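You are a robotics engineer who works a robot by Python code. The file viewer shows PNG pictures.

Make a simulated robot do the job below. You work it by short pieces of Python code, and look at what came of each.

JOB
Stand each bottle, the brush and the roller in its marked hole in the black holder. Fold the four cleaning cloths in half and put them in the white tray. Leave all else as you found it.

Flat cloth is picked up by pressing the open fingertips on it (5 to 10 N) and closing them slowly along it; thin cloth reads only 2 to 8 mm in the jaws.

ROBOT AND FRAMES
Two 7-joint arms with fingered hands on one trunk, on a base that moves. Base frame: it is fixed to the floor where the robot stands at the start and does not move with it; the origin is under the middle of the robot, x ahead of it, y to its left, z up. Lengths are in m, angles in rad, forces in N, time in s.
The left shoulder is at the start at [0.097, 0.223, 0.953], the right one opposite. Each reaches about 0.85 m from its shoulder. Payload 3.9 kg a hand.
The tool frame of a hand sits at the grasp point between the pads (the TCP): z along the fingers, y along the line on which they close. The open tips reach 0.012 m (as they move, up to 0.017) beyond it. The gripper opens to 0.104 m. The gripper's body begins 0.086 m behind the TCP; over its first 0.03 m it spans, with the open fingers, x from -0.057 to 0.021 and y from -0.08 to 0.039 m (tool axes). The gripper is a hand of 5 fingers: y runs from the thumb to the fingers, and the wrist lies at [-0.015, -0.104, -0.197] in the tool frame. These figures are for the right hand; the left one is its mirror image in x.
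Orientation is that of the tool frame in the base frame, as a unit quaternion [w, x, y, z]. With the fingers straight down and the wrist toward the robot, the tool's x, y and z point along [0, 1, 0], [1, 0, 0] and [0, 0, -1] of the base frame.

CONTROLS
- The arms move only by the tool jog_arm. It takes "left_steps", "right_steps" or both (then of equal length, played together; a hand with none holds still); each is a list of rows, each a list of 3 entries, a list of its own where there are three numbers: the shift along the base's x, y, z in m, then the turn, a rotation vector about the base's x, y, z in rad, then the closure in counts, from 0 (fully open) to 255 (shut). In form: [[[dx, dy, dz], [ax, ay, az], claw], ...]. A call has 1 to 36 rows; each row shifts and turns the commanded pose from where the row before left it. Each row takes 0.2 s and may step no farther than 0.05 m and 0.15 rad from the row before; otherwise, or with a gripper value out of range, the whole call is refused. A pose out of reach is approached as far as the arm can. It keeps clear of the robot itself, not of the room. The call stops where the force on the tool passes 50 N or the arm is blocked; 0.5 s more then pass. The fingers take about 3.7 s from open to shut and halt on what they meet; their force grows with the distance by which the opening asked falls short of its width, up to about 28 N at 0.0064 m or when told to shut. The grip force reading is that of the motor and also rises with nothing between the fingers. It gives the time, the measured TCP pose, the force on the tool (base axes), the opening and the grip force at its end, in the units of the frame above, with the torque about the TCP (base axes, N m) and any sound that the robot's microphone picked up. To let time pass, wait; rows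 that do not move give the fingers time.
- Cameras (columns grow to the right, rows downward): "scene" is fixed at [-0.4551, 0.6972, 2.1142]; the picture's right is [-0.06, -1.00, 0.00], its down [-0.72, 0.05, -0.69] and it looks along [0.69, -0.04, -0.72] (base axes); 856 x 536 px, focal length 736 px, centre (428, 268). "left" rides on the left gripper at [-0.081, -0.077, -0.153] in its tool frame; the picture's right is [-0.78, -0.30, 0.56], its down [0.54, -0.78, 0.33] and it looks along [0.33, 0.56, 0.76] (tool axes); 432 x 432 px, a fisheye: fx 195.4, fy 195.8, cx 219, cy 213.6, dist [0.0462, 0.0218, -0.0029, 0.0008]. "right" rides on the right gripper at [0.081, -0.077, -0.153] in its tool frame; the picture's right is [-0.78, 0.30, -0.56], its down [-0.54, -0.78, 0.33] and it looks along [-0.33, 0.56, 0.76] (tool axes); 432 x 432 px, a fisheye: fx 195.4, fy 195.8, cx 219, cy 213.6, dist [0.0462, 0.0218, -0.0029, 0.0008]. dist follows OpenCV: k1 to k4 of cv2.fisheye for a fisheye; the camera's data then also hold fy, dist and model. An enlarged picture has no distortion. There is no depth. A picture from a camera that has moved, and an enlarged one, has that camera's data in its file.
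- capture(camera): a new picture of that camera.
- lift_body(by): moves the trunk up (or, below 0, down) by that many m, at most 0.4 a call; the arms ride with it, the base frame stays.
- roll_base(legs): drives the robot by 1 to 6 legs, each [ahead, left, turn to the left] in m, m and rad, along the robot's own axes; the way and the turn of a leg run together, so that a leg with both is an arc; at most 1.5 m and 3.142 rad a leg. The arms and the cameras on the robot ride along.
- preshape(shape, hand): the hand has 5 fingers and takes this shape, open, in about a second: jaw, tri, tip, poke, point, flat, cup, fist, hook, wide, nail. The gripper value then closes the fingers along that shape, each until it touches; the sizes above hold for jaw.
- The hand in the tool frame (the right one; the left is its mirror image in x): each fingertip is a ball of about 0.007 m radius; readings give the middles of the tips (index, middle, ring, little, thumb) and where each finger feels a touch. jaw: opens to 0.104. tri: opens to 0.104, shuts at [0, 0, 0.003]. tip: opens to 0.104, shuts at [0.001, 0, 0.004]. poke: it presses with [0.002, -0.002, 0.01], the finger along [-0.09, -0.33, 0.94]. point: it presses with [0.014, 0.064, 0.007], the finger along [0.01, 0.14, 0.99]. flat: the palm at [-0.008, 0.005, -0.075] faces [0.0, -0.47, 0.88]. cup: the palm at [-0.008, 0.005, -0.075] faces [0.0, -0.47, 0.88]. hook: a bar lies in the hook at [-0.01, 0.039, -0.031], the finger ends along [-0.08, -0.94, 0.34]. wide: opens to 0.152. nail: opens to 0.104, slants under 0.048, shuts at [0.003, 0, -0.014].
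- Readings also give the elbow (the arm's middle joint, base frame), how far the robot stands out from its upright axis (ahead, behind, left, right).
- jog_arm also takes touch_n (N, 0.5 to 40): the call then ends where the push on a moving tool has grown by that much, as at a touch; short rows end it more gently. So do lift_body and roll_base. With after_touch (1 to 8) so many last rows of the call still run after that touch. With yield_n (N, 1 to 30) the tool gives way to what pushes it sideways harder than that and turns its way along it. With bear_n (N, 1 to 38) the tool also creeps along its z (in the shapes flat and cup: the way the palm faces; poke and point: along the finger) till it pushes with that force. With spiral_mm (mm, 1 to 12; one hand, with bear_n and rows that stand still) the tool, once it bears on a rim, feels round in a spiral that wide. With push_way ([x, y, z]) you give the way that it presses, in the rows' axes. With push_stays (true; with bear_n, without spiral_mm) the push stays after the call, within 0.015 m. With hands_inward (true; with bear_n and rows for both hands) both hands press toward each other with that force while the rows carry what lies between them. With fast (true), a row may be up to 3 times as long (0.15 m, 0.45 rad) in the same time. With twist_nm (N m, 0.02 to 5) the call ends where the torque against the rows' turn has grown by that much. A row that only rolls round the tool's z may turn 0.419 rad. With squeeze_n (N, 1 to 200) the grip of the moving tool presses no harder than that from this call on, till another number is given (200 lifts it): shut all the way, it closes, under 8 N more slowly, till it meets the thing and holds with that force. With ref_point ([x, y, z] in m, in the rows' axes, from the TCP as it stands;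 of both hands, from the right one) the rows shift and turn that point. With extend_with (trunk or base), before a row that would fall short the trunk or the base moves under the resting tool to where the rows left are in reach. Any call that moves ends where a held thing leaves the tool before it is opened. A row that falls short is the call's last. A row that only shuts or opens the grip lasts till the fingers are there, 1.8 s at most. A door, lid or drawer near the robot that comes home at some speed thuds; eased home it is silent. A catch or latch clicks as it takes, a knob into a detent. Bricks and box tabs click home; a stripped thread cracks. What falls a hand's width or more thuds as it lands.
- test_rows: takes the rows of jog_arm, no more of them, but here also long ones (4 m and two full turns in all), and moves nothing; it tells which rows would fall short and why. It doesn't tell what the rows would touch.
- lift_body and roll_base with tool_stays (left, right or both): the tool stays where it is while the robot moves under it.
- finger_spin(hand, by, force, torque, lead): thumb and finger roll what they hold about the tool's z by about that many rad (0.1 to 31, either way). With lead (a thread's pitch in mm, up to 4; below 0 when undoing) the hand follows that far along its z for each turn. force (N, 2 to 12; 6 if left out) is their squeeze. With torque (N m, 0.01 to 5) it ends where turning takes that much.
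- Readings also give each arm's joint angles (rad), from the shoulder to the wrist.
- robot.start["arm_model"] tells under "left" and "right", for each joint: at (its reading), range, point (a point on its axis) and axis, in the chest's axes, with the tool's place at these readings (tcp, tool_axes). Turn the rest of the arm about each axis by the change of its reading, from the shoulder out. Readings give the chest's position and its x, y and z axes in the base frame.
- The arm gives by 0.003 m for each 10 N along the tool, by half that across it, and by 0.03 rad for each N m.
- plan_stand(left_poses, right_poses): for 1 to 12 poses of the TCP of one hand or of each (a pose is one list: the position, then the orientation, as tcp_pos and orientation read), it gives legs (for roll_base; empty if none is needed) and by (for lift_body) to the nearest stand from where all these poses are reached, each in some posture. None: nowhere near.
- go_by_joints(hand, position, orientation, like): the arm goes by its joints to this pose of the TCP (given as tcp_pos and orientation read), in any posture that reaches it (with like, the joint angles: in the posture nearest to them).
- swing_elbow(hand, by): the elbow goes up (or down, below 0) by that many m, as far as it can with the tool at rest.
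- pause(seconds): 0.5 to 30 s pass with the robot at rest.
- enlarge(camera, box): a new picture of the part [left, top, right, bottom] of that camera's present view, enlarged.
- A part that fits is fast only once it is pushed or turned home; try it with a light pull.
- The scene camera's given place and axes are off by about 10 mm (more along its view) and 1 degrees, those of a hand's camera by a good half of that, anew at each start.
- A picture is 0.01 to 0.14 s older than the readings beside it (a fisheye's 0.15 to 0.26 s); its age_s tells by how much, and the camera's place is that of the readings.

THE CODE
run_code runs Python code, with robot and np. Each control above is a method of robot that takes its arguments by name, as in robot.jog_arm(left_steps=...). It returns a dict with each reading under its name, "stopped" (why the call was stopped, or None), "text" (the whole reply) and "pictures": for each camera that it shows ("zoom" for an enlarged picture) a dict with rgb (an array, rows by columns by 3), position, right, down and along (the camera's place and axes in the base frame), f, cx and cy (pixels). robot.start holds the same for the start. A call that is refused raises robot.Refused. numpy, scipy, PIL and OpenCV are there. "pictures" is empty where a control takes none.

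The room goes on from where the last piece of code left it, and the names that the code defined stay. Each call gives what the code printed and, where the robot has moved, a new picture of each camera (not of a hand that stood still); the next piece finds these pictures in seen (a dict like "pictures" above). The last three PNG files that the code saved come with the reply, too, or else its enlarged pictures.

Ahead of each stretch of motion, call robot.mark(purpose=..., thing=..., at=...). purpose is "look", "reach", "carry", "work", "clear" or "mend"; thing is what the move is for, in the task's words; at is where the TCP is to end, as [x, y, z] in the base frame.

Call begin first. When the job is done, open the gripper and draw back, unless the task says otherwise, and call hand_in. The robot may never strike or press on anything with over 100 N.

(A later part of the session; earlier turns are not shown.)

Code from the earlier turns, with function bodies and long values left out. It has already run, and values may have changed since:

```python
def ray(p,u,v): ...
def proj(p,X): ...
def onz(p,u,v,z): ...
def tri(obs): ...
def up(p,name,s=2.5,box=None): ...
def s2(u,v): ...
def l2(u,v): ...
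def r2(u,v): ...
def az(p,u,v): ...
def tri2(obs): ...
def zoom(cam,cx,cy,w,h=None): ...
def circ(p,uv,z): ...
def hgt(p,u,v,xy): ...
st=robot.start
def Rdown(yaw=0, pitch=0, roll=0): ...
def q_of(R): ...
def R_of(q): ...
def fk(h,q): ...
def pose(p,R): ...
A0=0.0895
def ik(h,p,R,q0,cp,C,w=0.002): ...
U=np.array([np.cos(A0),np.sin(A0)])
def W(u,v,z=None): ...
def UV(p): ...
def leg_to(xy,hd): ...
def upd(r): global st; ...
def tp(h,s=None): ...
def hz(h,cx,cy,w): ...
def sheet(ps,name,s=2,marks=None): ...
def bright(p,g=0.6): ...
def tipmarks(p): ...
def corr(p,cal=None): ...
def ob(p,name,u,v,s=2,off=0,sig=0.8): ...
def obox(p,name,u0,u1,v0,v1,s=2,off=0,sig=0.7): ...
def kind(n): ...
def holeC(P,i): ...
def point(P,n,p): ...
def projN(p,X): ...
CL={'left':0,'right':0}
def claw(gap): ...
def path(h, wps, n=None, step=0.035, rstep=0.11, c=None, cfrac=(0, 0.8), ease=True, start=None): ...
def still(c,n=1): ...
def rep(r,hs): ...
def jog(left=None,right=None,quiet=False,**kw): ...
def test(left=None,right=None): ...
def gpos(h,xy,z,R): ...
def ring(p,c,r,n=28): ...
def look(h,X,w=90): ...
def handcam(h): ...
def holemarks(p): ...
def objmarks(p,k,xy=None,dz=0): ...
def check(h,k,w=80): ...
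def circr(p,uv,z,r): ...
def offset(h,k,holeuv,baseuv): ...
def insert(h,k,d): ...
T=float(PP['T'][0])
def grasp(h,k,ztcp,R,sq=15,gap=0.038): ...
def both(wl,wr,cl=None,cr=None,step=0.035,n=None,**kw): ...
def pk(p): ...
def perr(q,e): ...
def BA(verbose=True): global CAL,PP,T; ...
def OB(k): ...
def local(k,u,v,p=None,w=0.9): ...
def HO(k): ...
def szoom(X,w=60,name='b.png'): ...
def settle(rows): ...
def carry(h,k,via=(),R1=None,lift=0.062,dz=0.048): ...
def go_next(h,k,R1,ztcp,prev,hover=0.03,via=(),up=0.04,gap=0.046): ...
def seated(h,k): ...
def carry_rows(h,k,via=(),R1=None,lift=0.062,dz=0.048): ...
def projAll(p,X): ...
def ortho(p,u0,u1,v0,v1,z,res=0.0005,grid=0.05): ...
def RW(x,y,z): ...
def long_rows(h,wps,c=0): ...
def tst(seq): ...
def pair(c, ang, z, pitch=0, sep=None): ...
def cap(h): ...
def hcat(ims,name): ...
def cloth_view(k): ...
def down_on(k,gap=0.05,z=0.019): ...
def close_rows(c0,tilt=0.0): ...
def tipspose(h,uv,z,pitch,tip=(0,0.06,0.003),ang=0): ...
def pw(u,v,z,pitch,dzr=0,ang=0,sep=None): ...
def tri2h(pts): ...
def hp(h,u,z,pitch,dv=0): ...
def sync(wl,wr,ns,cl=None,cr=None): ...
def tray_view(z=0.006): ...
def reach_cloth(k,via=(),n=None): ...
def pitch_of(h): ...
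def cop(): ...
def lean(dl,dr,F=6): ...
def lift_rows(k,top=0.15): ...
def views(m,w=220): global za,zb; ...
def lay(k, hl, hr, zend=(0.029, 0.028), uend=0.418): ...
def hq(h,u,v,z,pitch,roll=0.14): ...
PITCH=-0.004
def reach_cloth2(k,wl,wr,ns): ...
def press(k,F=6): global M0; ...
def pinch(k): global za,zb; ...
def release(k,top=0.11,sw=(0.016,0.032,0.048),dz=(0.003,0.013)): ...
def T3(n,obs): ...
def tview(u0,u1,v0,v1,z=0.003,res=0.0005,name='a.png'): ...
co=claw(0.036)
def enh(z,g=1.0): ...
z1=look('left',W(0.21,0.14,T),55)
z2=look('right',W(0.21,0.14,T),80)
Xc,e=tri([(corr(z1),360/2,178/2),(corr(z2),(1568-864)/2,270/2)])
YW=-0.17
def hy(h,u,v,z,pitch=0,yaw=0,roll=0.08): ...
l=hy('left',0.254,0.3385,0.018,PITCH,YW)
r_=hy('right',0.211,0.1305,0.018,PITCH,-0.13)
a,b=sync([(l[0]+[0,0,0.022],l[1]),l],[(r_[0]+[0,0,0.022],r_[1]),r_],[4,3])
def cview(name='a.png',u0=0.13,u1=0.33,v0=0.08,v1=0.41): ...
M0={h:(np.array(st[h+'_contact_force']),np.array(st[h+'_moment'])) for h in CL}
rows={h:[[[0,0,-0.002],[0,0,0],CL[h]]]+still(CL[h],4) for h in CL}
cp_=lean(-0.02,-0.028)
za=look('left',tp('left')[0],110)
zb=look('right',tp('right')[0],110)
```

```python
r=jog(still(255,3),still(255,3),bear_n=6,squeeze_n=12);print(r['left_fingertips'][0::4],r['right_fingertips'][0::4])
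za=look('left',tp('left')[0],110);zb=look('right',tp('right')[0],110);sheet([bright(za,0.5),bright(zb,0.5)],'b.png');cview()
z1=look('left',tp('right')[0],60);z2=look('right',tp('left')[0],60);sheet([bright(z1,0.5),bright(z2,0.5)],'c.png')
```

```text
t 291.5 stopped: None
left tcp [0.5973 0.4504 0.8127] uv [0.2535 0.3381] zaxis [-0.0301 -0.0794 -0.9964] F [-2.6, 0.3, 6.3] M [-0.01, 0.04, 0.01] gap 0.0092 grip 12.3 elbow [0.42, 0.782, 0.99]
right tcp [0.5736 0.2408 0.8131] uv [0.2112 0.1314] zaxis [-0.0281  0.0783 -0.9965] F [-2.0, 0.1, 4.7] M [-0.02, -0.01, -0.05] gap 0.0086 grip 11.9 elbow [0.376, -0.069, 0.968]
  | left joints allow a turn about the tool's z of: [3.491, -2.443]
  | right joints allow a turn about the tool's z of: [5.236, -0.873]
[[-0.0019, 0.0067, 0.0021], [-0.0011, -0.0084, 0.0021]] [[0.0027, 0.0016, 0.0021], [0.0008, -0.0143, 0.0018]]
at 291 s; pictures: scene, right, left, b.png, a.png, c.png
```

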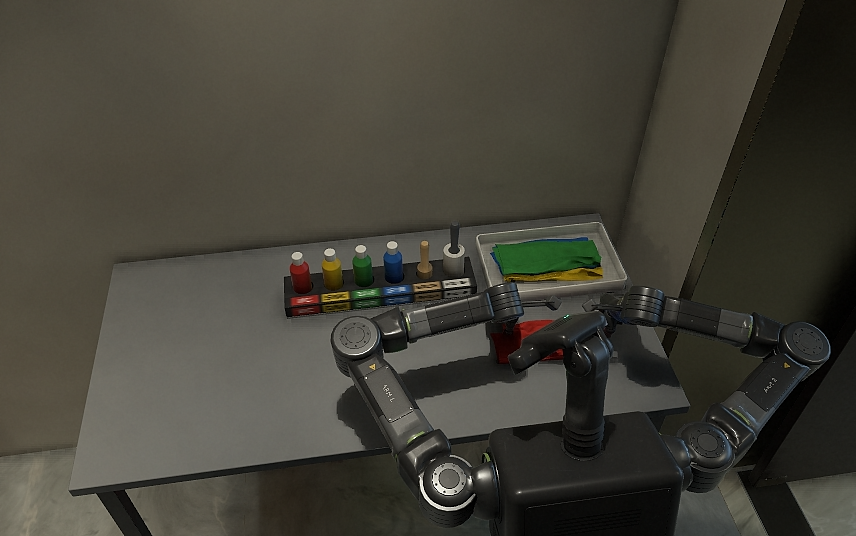

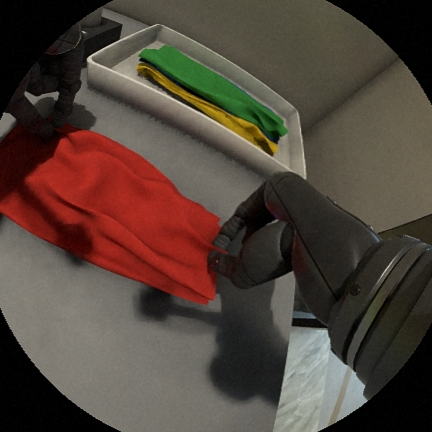

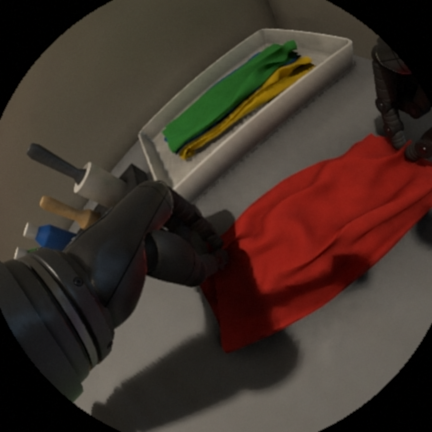

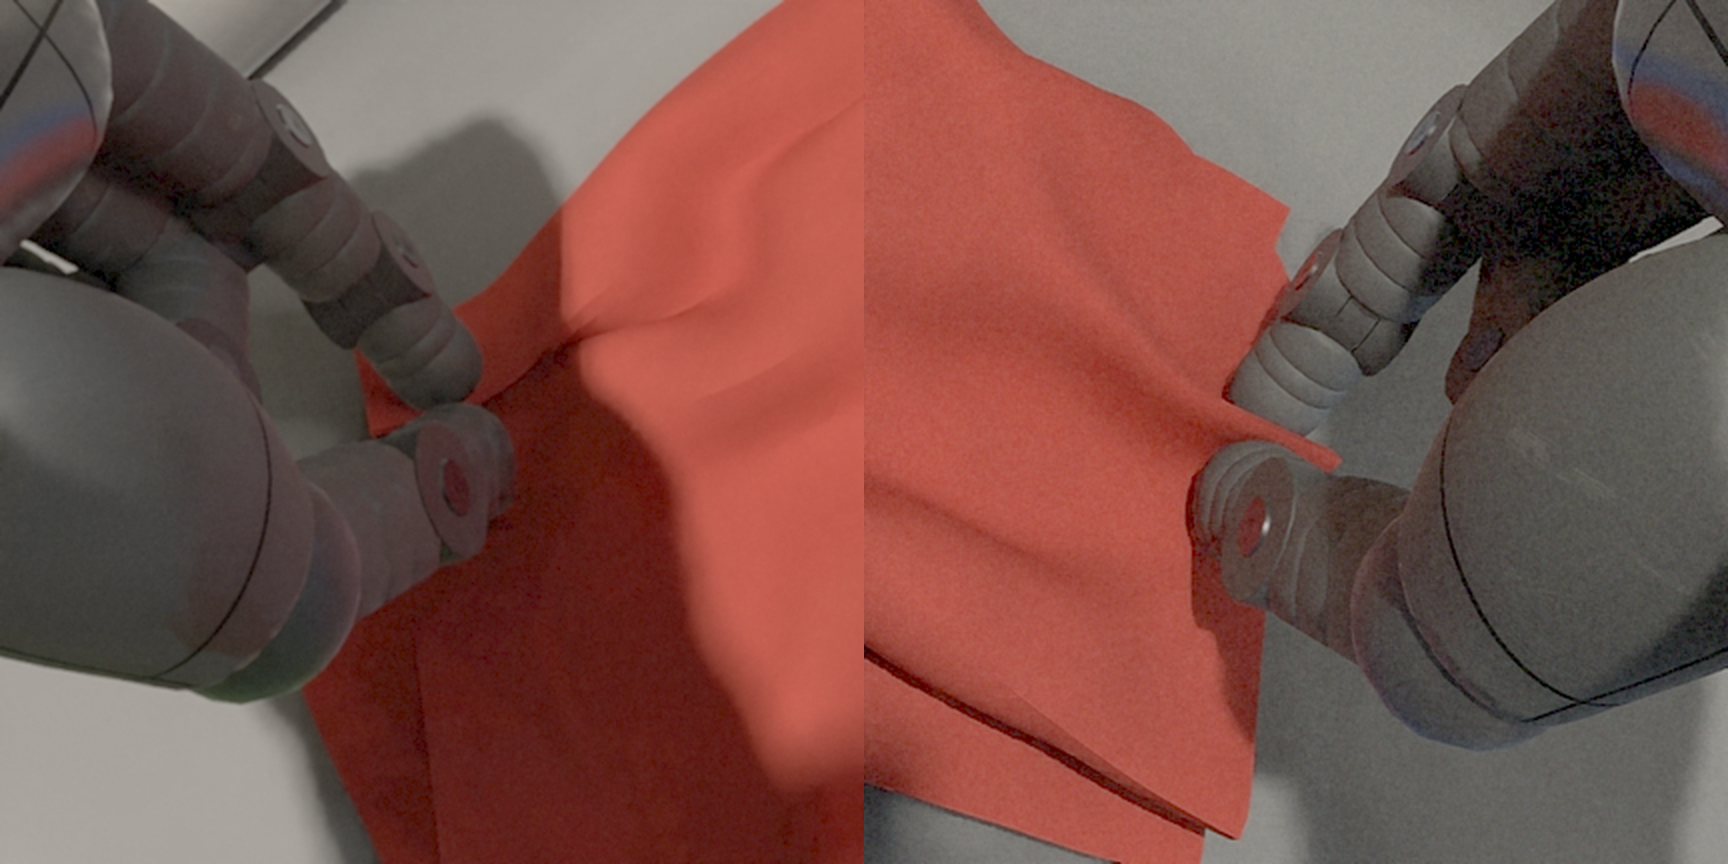

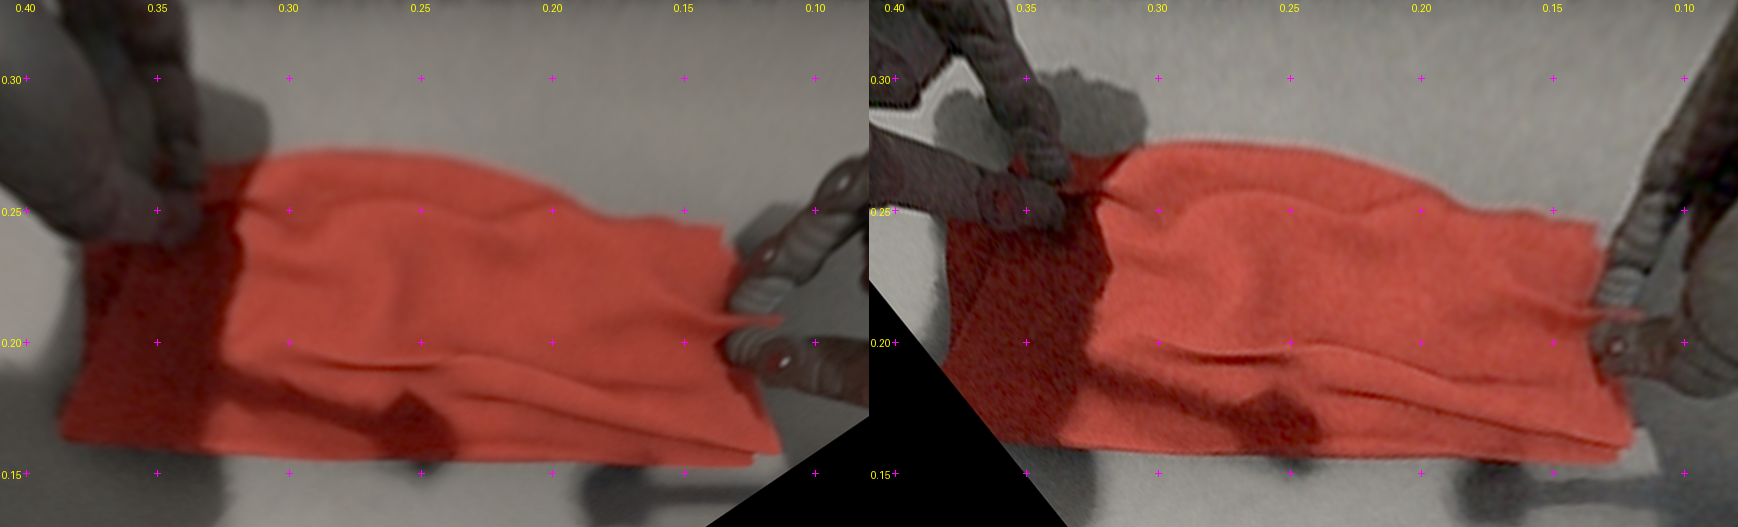

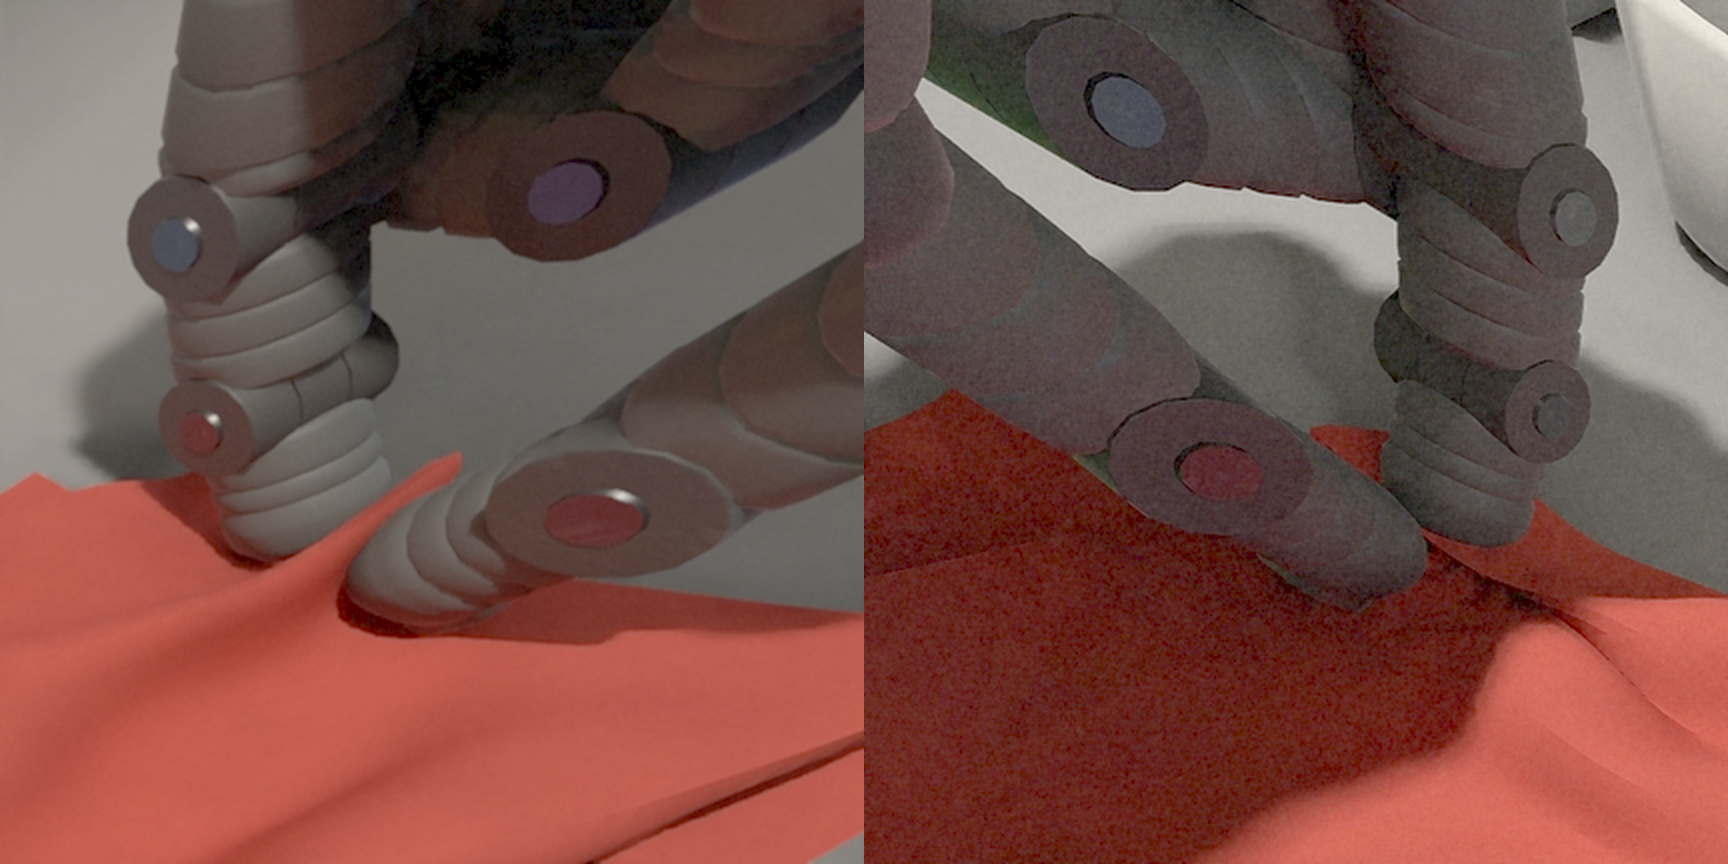

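```python
print(st['t'],UV(tp('left')[0])-[0,0,T],UV(tp('right')[0])-[0,0,T])
up=[[[0,0,0.004],[0,0,0],255],[[0,0,0.007],[0,0,0],255],[[0,0,0.009],[0,0,0],255]]
robot.mark(purpose='mend',thing='red cloth',at=list(tp('left')[0]+[0,0,0.02]))
r=jog(up+still(255,2),up+still(255,2));print(r['left_fingertips'][0::4],r['right_fingertips'][0::4])
za=look('left',tp('left')[0],110);zb=look('right',tp('right')[0],110);sheet([bright(za,0.5),bright(zb,0.5)],'b.png');cview()
z1=look('left',tp('right')[0],80);z2=look('right',tp('left')[0],80);sheet([bright(z1,0.5),bright(z2,0.5)],'c.png')
```

```text
291.5 [0.2535 0.3381 0.0136] [0.2112 0.1314 0.014 ]
t 292.6 stopped: stopped in row 5 (left hand): the held thing left the tool; the commanded pose is now the measured one
left tcp [0.598  0.4505 0.83  ] uv [0.2542 0.3381] zaxis [-0.0315 -0.0779 -0.9965] F [-0.3, 0.1, -0.3] M [-0.01, -0.05, 0.01] gap 0.0059 grip 0.0 elbow [0.42, 0.781, 0.999]
right tcp [0.5739 0.2408 0.8306] uv [0.2115 0.1314] zaxis [-0.0281  0.0783 -0.9965] F [-0.9, 0.5, 0.2] M [-0.05, -0.09, -0.09] gap 0.0 grip 12.1 elbow [0.377, -0.067, 0.975]
  | left joints allow a turn about the tool's z of: [3.491, -2.443]
  | right joints allow a turn about the tool's z of: [5.236, -0.873]
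  | stopped in row 5 (left hand): the held thing left the tool; the commanded pose is now the measured one
[[-0.0021, 0.0067, 0.0036], [0.0003, -0.0055, 0.0016]] [[0.0021, 0.0015, 0.0035], [-0.002, -0.0128, 0.0023]]
at 293 s; pictures: scene, right, left, b.png, a.png, c.png
```

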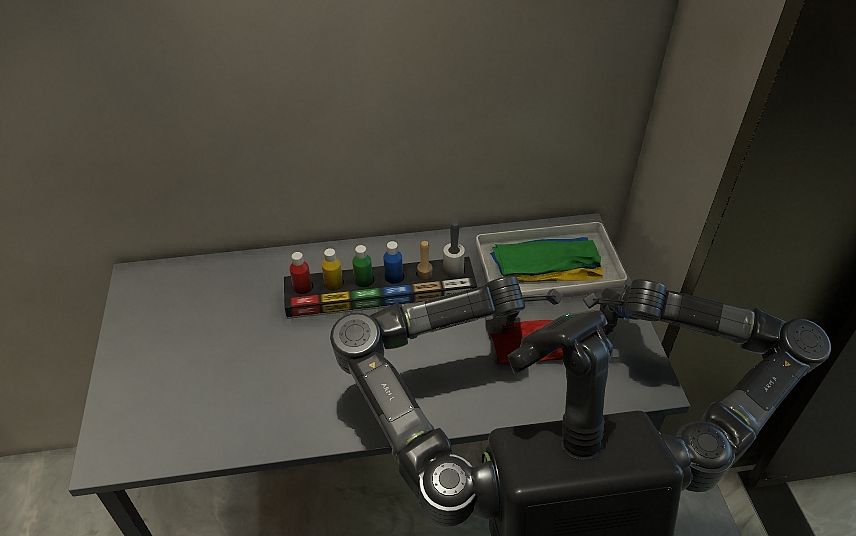

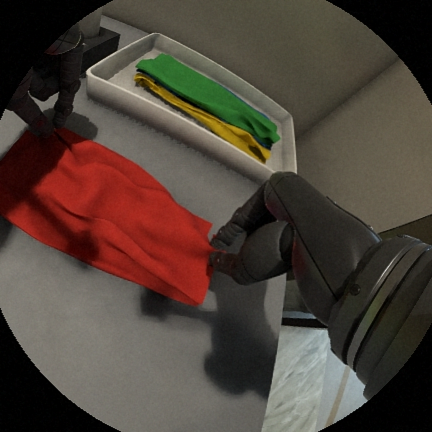

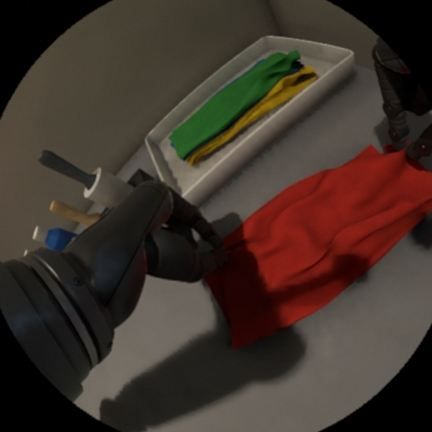

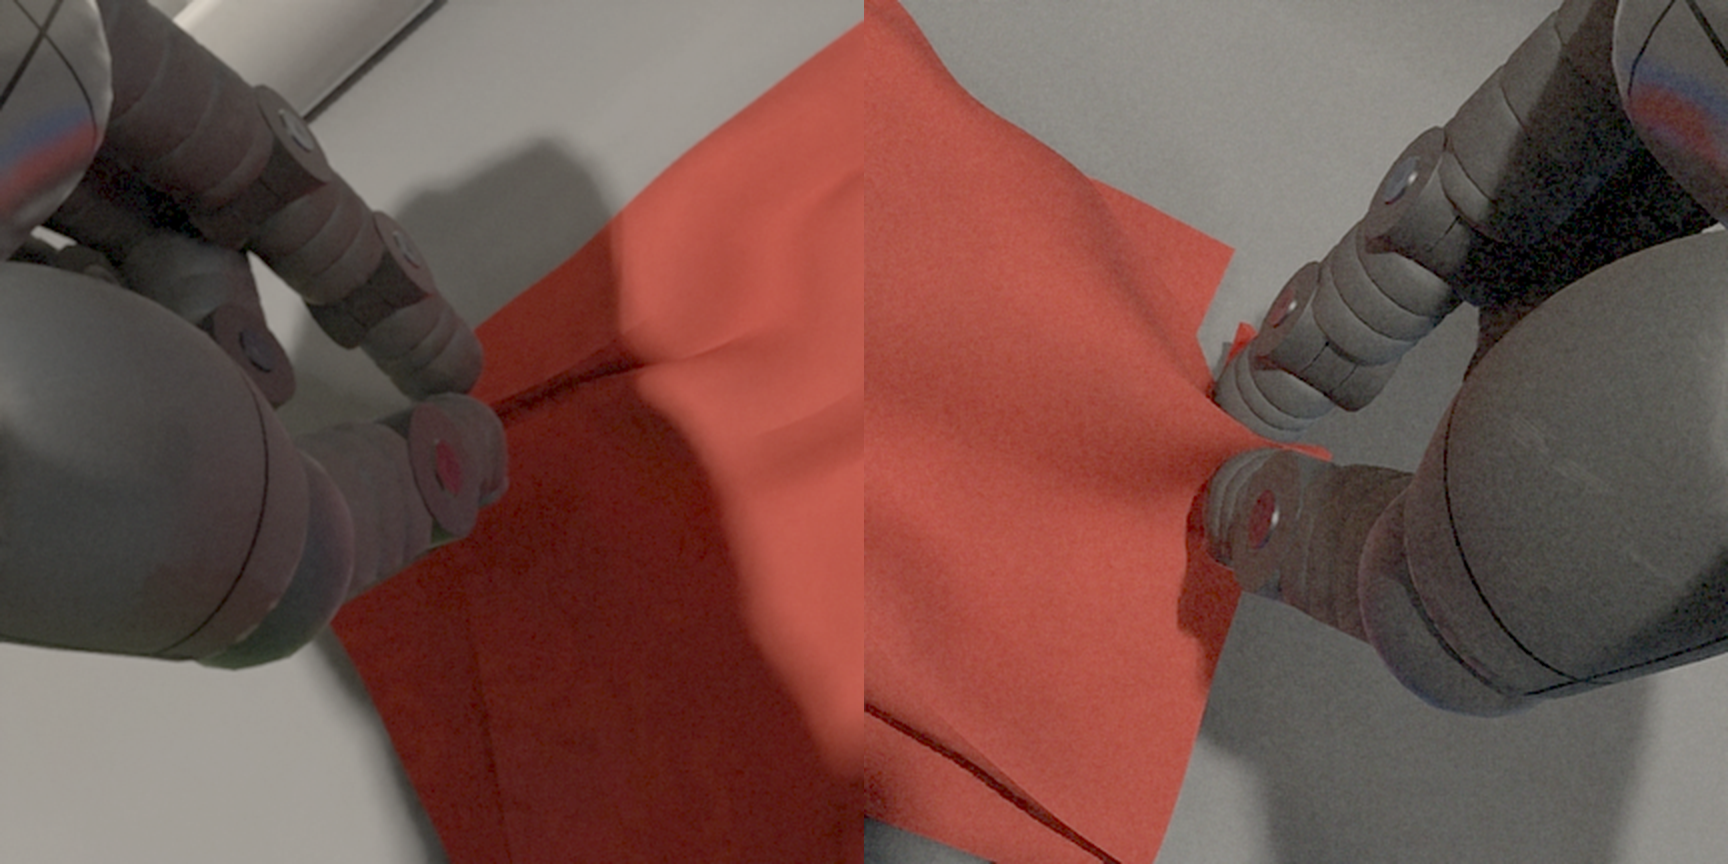

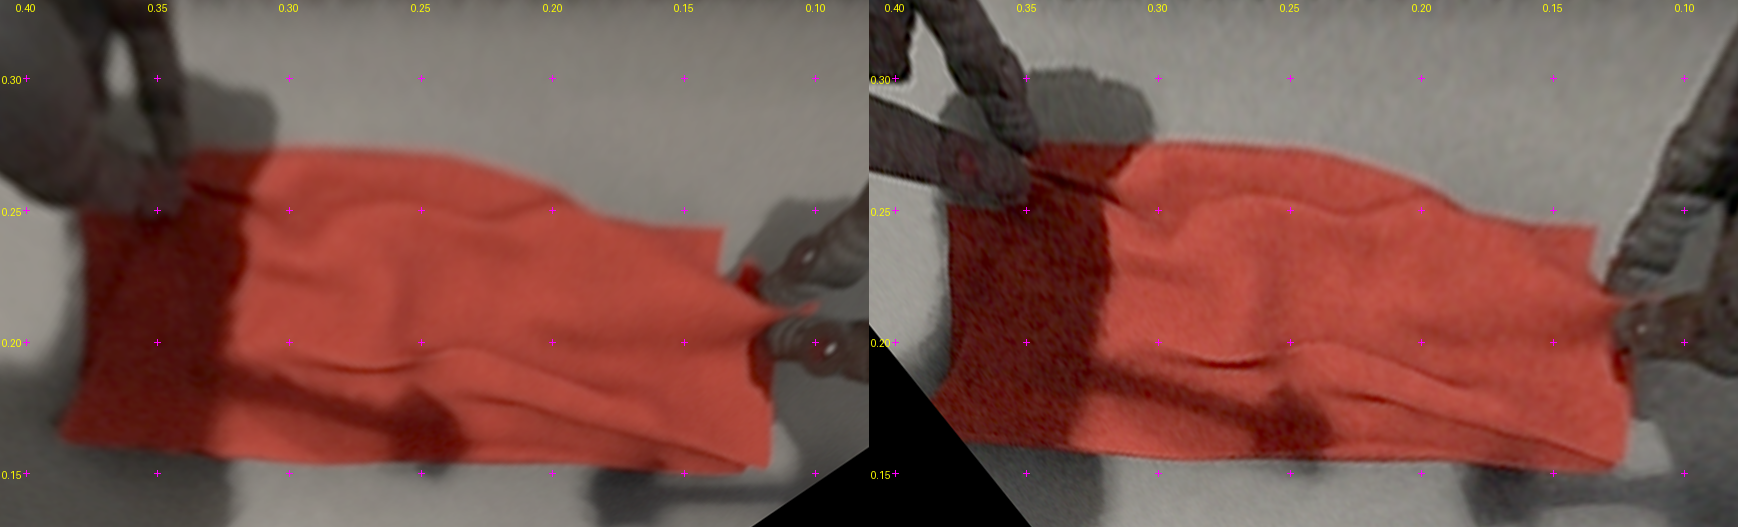

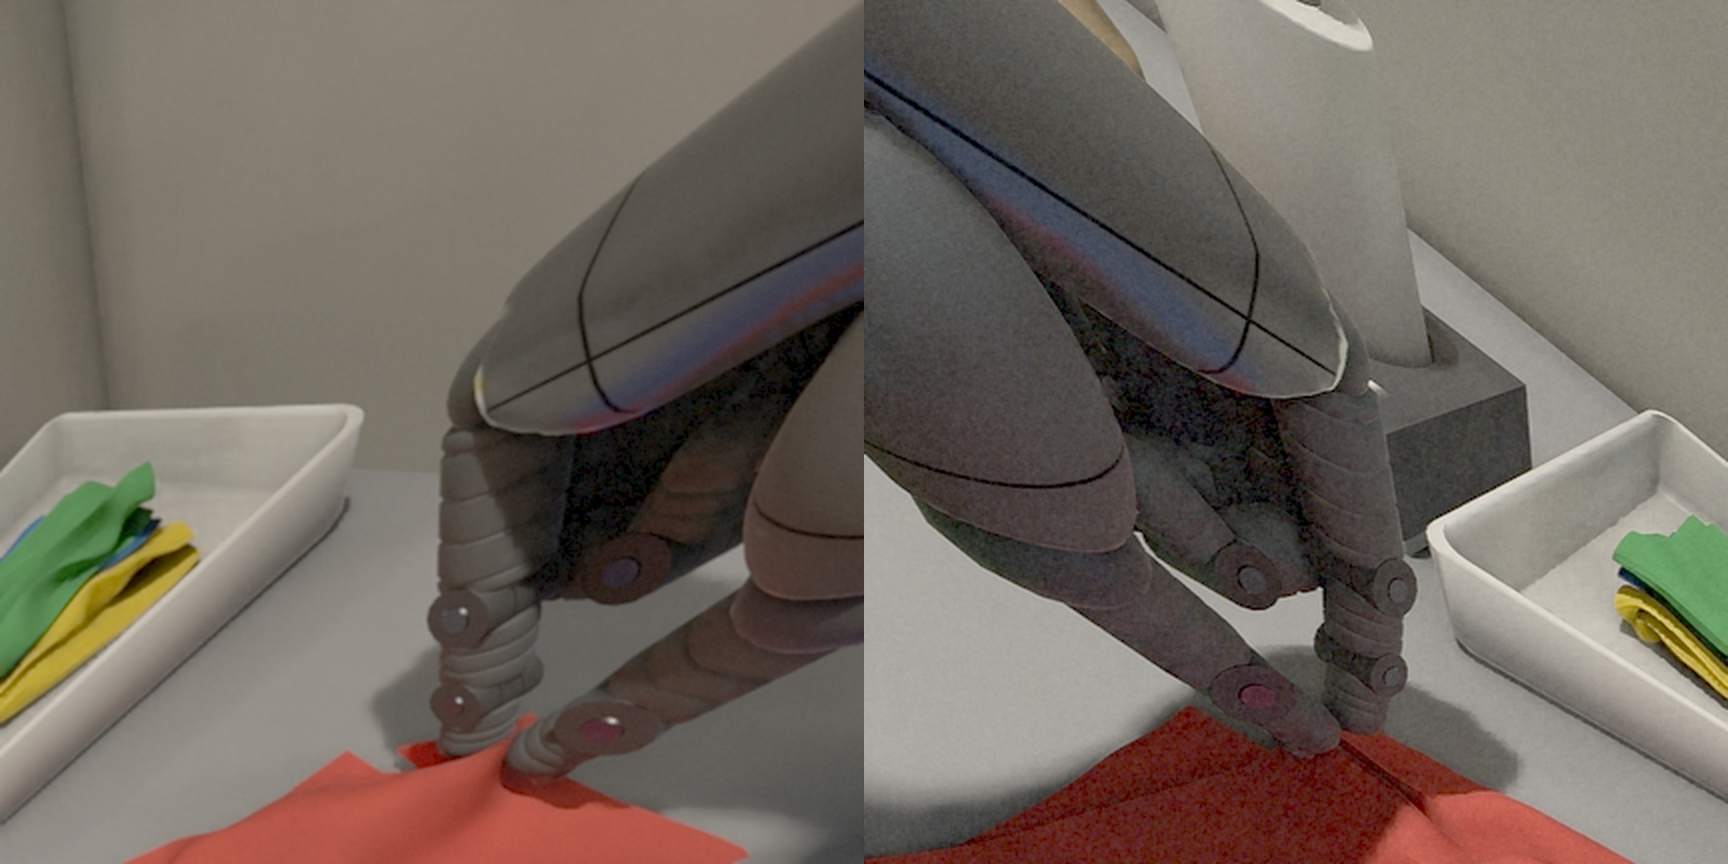

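```python
c2=claw(0.034)
robot.mark(purpose='mend',thing='red cloth',at=list(tp('left')[0]))
jog([[[0,0,0.004],[0,0,0],c2]]+still(c2,3),None);print(st['left_fingertips'][0::4])
za=look('left',W(0.255,0.345,T),90);zb=look('right',W(0.255,0.345,T),60);sheet([bright(za,0.4),bright(zb,0.4)],'b.png')
q=[]
for h,w in (('left',150),('right',120)):
    z=look(h,W(0.25,0.33,T),w);z['hand']=h;z['tp']=tp(h);q.append(ortho(bright(z,0.45),0.19,0.31,0.25,0.41,T+0.004,res=0.0002,grid=0.02)[0])
hcat(q,'a.png')
```

```text
t 294.8 stopped: None
left tcp [0.5978 0.4516 0.8345] uv [0.2541 0.3392] zaxis [-0.0315 -0.0779 -0.9965] F [0.1, 0.0, -0.1] M [0.0, -0.01, 0.01] gap 0.0299 grip 0.2 elbow [0.419, 0.782, 1.001]
  | left joints allow a turn about the tool's z of: [3.491, -2.443]
[[-0.0007, 0.0222, 0.0046], [0.0001, -0.0252, 0.0031]]
at 295 s; pictures: scene, left, b.png, a.png
```

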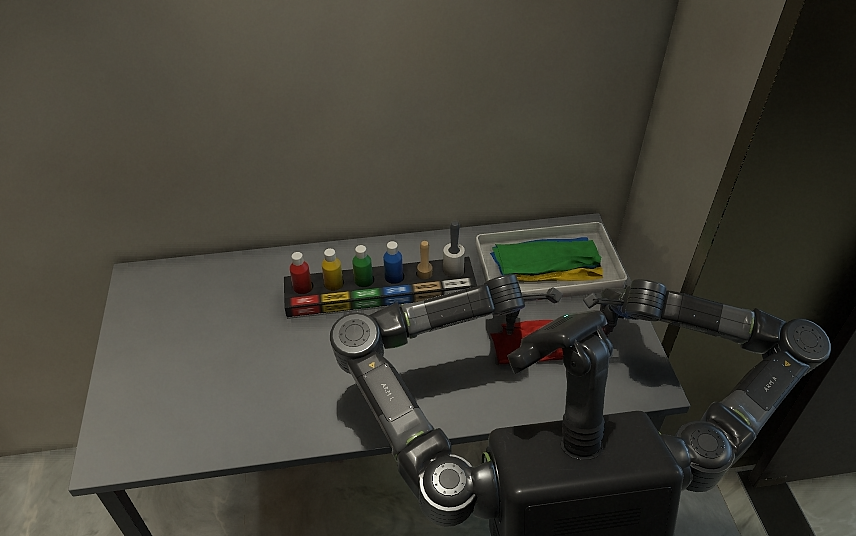

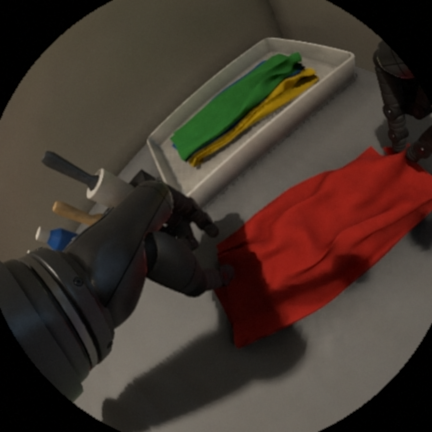

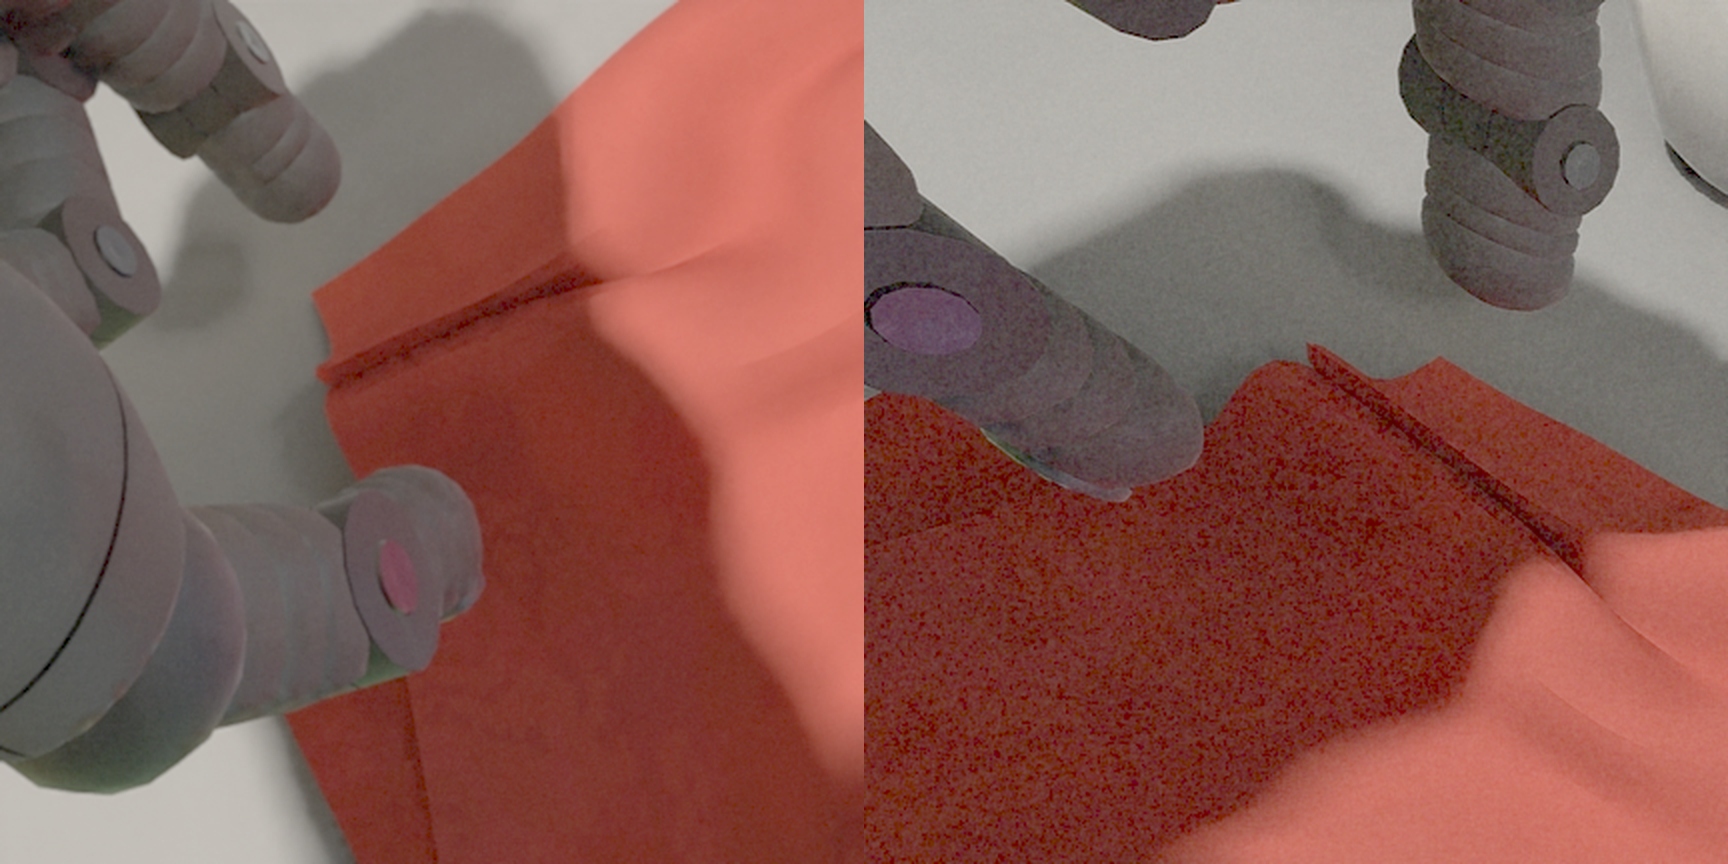

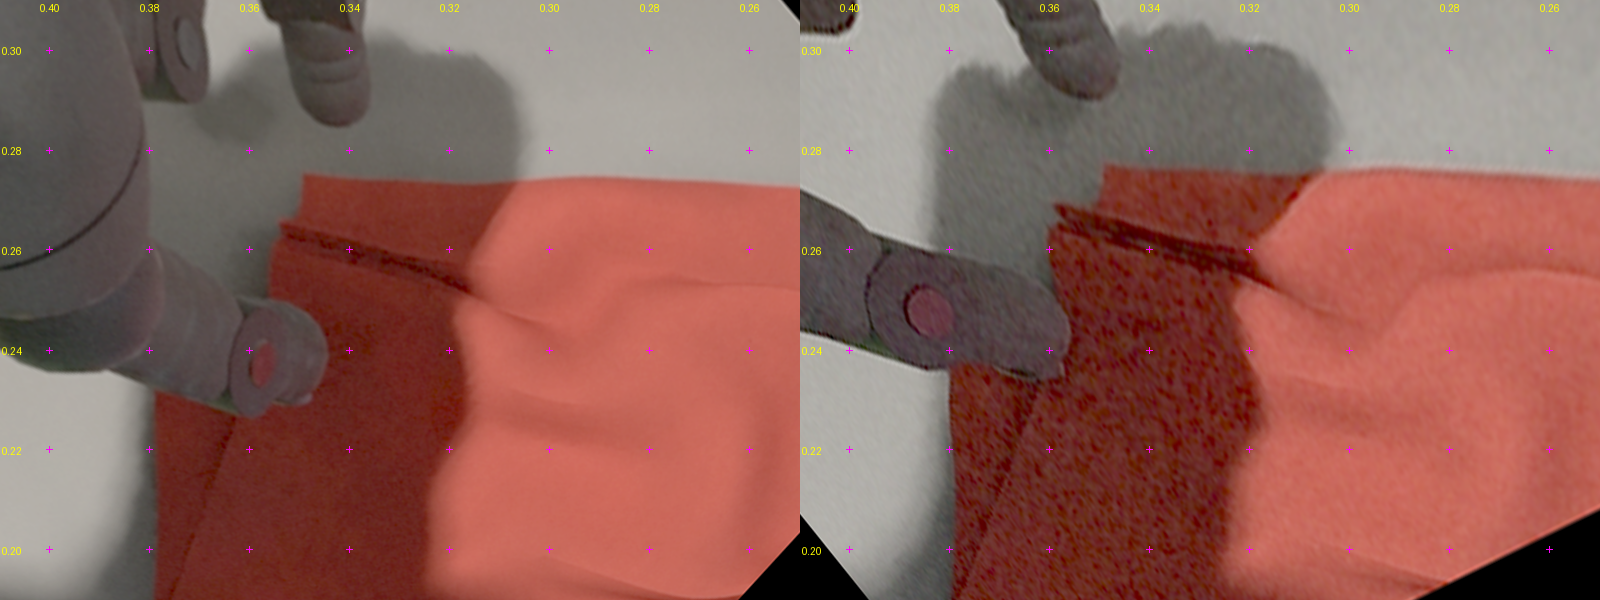

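```python
l=hy('left',0.2513,0.3455,0.0175,-0.028,-0.21)
print('pitch',np.arcsin(l[1][:2,2]@U))
a,_=sync([(l[0]+[0,0,0.008],l[1]),l],[tp('right'),tp('right')],[2,2])
robot.mark(purpose='mend',thing='red cloth',at=list(l[0]-[0,0,0.004]))
jog(a+still(c2,1),None)
p,R=tp('left');print([UV(p+R@np.array(x))-[0,0,T] for x in st['left_fingertips'][0::4]])
M0={h:(np.array(st[h+'_contact_force']),np.array(st[h+'_moment'])) for h in CL}
r=jog([[[0,0,-0.002],[0,0,0],c2]]+still(c2,3),None,bear_n=6);cp_=cop()
p,R=tp('left');print([UV(p+R@np.array(x))-[0,0,T] for x in st['left_fingertips'][0::4]])
if abs(cp_['left'])<0.016 and st['left_contact_force'][2]-M0['left'][0][2]>3:
    r=jog(still(255,3),None,bear_n=6,squeeze_n=12);print(r['left_fingertips'][0::4])
za=look('left',W(0.255,0.345,T),90);zb=look('right',W(0.255,0.345,T),60);sheet([bright(za,0.4),bright(zb,0.4)],'b.png')
```

```text
pitch -0.04396688710044811
t 296.1 stopped: None
left tcp [0.5942 0.4572 0.8159] uv [0.2511 0.3451] zaxis [-0.0355 -0.0743 -0.9966] F [-0.3, 0.1, 0.3] M [0.01, -0.01, 0.02] gap 0.0299 grip 0.1 elbow [0.416, 0.791, 0.989]
  | left joints allow a turn about the tool's z of: [3.491, -2.443]
[array([0.2724, 0.3395, 0.0117]), array([0.2263, 0.3502, 0.0144])]
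t 297.5 stopped: None
left tcp [0.5943 0.4574 0.8126] uv [0.2512 0.3453] zaxis [-0.0355 -0.0743 -0.9966] F [-1.7, 0.2, 4.8] M [-0.01, 0.06, 0.01] gap 0.0359 grip 12.4 elbow [0.416, 0.791, 0.986]
  | left joints allow a turn about the tool's z of: [3.491, -2.443]
left Fz 4.5 Fu -1.3854585107451407 cop -0.012503865768776974 pitch -0.04201581926849718
right Fz 0.09999999999999998 Fu -0.08172364245557615 cop -0.0017773023306747512 pitch -0.020957331476484837
[array([0.2726, 0.3403, 0.0109]), array([0.2278, 0.3501, 0.0127])]
t 299.0 stopped: None
left tcp [0.5937 0.457  0.8123] uv [0.2505 0.345 ] zaxis [-0.037  -0.0756 -0.9964] F [-3.1, 0.3, 8.0] M [-0.04, 0.07, 0.0] gap 0.012 grip 12.0 elbow [0.416, 0.791, 0.986]
  | left joints allow a turn about the tool's z of: [3.491, -2.443]
[[-0.0018, 0.0077, 0.0018], [-0.0007, -0.0096, 0.0014]]
at 299 s; pictures: scene, left, b.png
```

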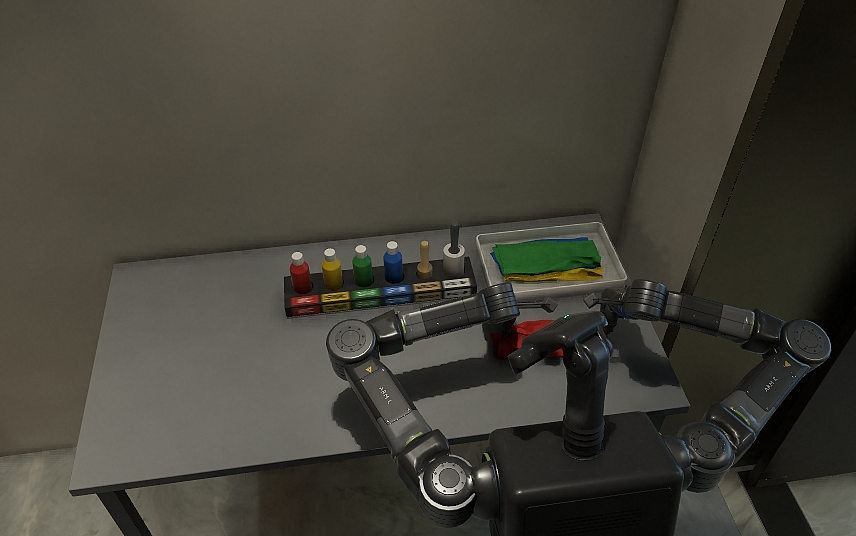

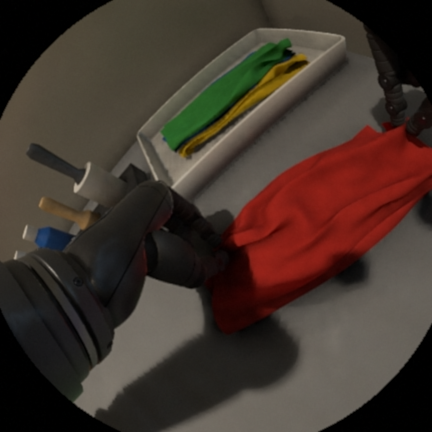

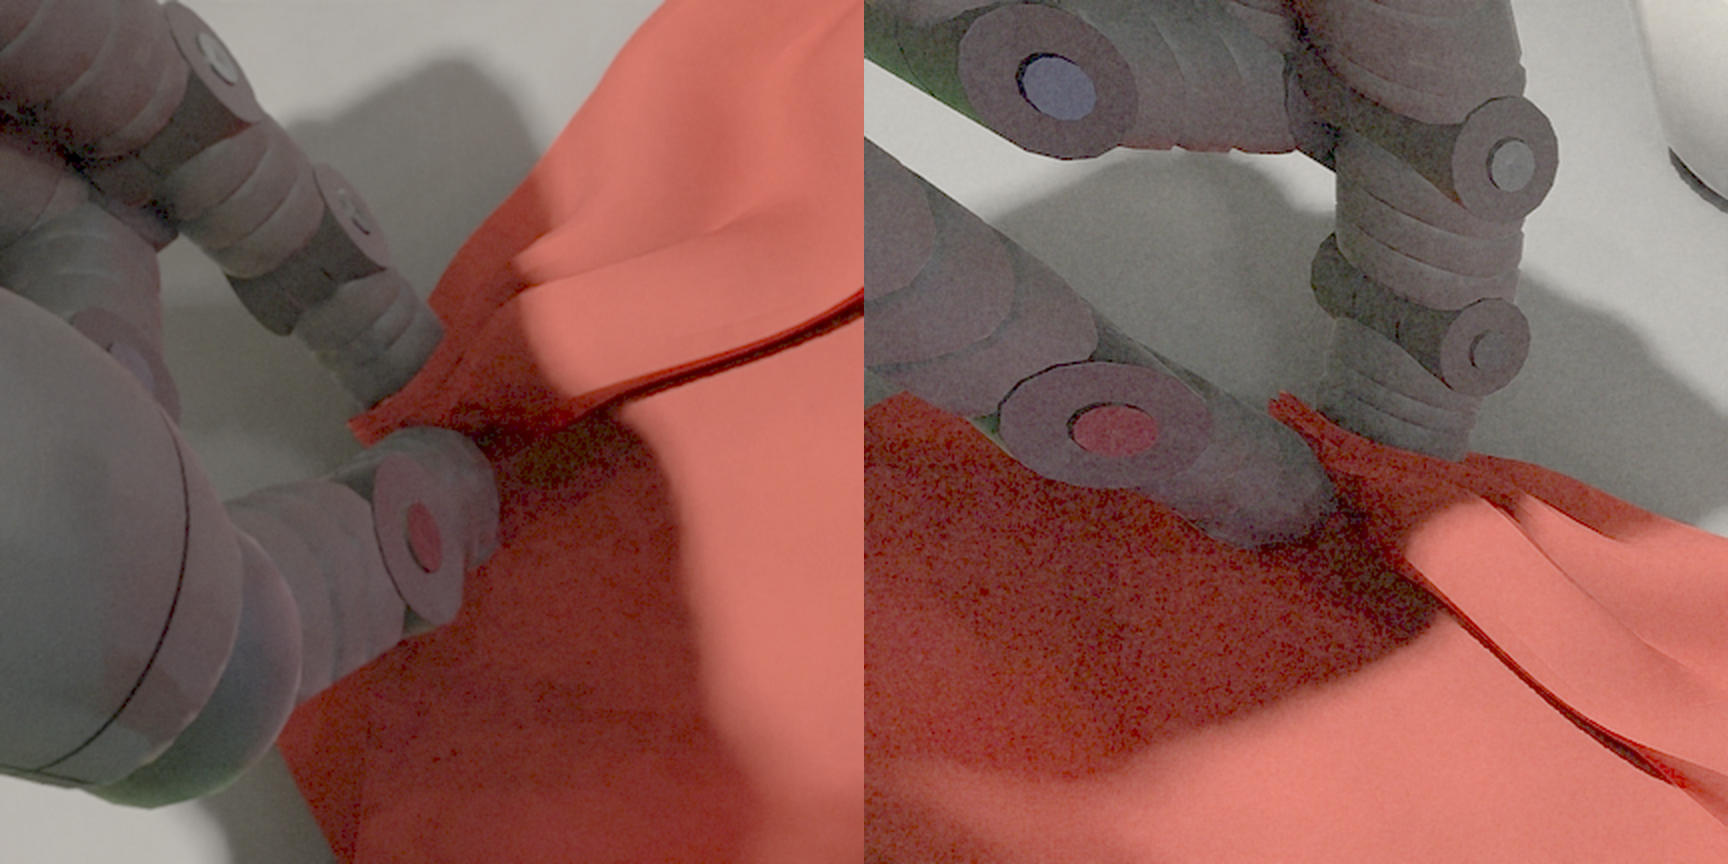

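```python
pl,Rl=tp('left');pr,Rr=tp('right')
wl=[(pl+[0,0,0.012],Rl),(pl+[0,0,0.035]-np.r_[0.004*U,0],Rl),hy('left',0.235,0.345,0.08,0.0,-0.14)]
wr=[(pr+[0,0,0.004],Rr),(pr+[0,0,0.018],Rr),hy('right',0.208,0.129,0.08,0.0,-0.12)]
a,b=sync(wl,wr,[3,3,4],cl=[255]*3,cr=[255]*3)
robot.mark(purpose='mend',thing='red cloth',at=list(wl[-1][0]))
if test(a,b):
    jog(a+still(255,2),b+still(255,2));print(st['left_fingertips'][0::4],st['right_fingertips'][0::4])
    m=(tp('left')[0]+tp('right')[0])/2-[0,0,0.04]
    za=look('left',m,260);zb=look('right',m,260);sheet([bright(za,0.5),bright(zb,0.5)],'b.png')
    z1=look('left',tp('right')[0]-[0,0,0.02],100);z2=look('right',tp('left')[0]-[0,0,0.02],100);sheet([bright(z1,0.5),bright(z2,0.5)],'c.png')
```

```text
t 302.5 stopped: None
left tcp [0.5784 0.4556 0.8759] uv [0.2352 0.345 ] zaxis [-0.0035 -0.0805 -0.9968] F [-0.3, 0.1, -0.2] M [-0.01, -0.03, 0.0] gap 0.011 grip 12.4 elbow [0.414, 0.785, 1.02]
right tcp [0.5708 0.2392 0.8789] uv [0.2083 0.1301] zaxis [-0.0015  0.0792 -0.9969] F [-0.9, 0.4, 0.2] M [-0.03, -0.1, -0.08] gap 0.0 grip 12.1 elbow [0.377, -0.0649, 0.992]
  | left joints allow a turn about the tool's z of: [3.665, -2.443]
  | right joints allow a turn about the tool's z of: [5.236, -0.873]
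[[-0.0008, 0.0079, 0.0026], [0.0001, -0.0083, 0.0018]] [[0.0021, 0.0015, 0.0035], [-0.002, -0.0128, 0.0023]]
at 303 s; pictures: scene, right, left, b.png, c.png
```

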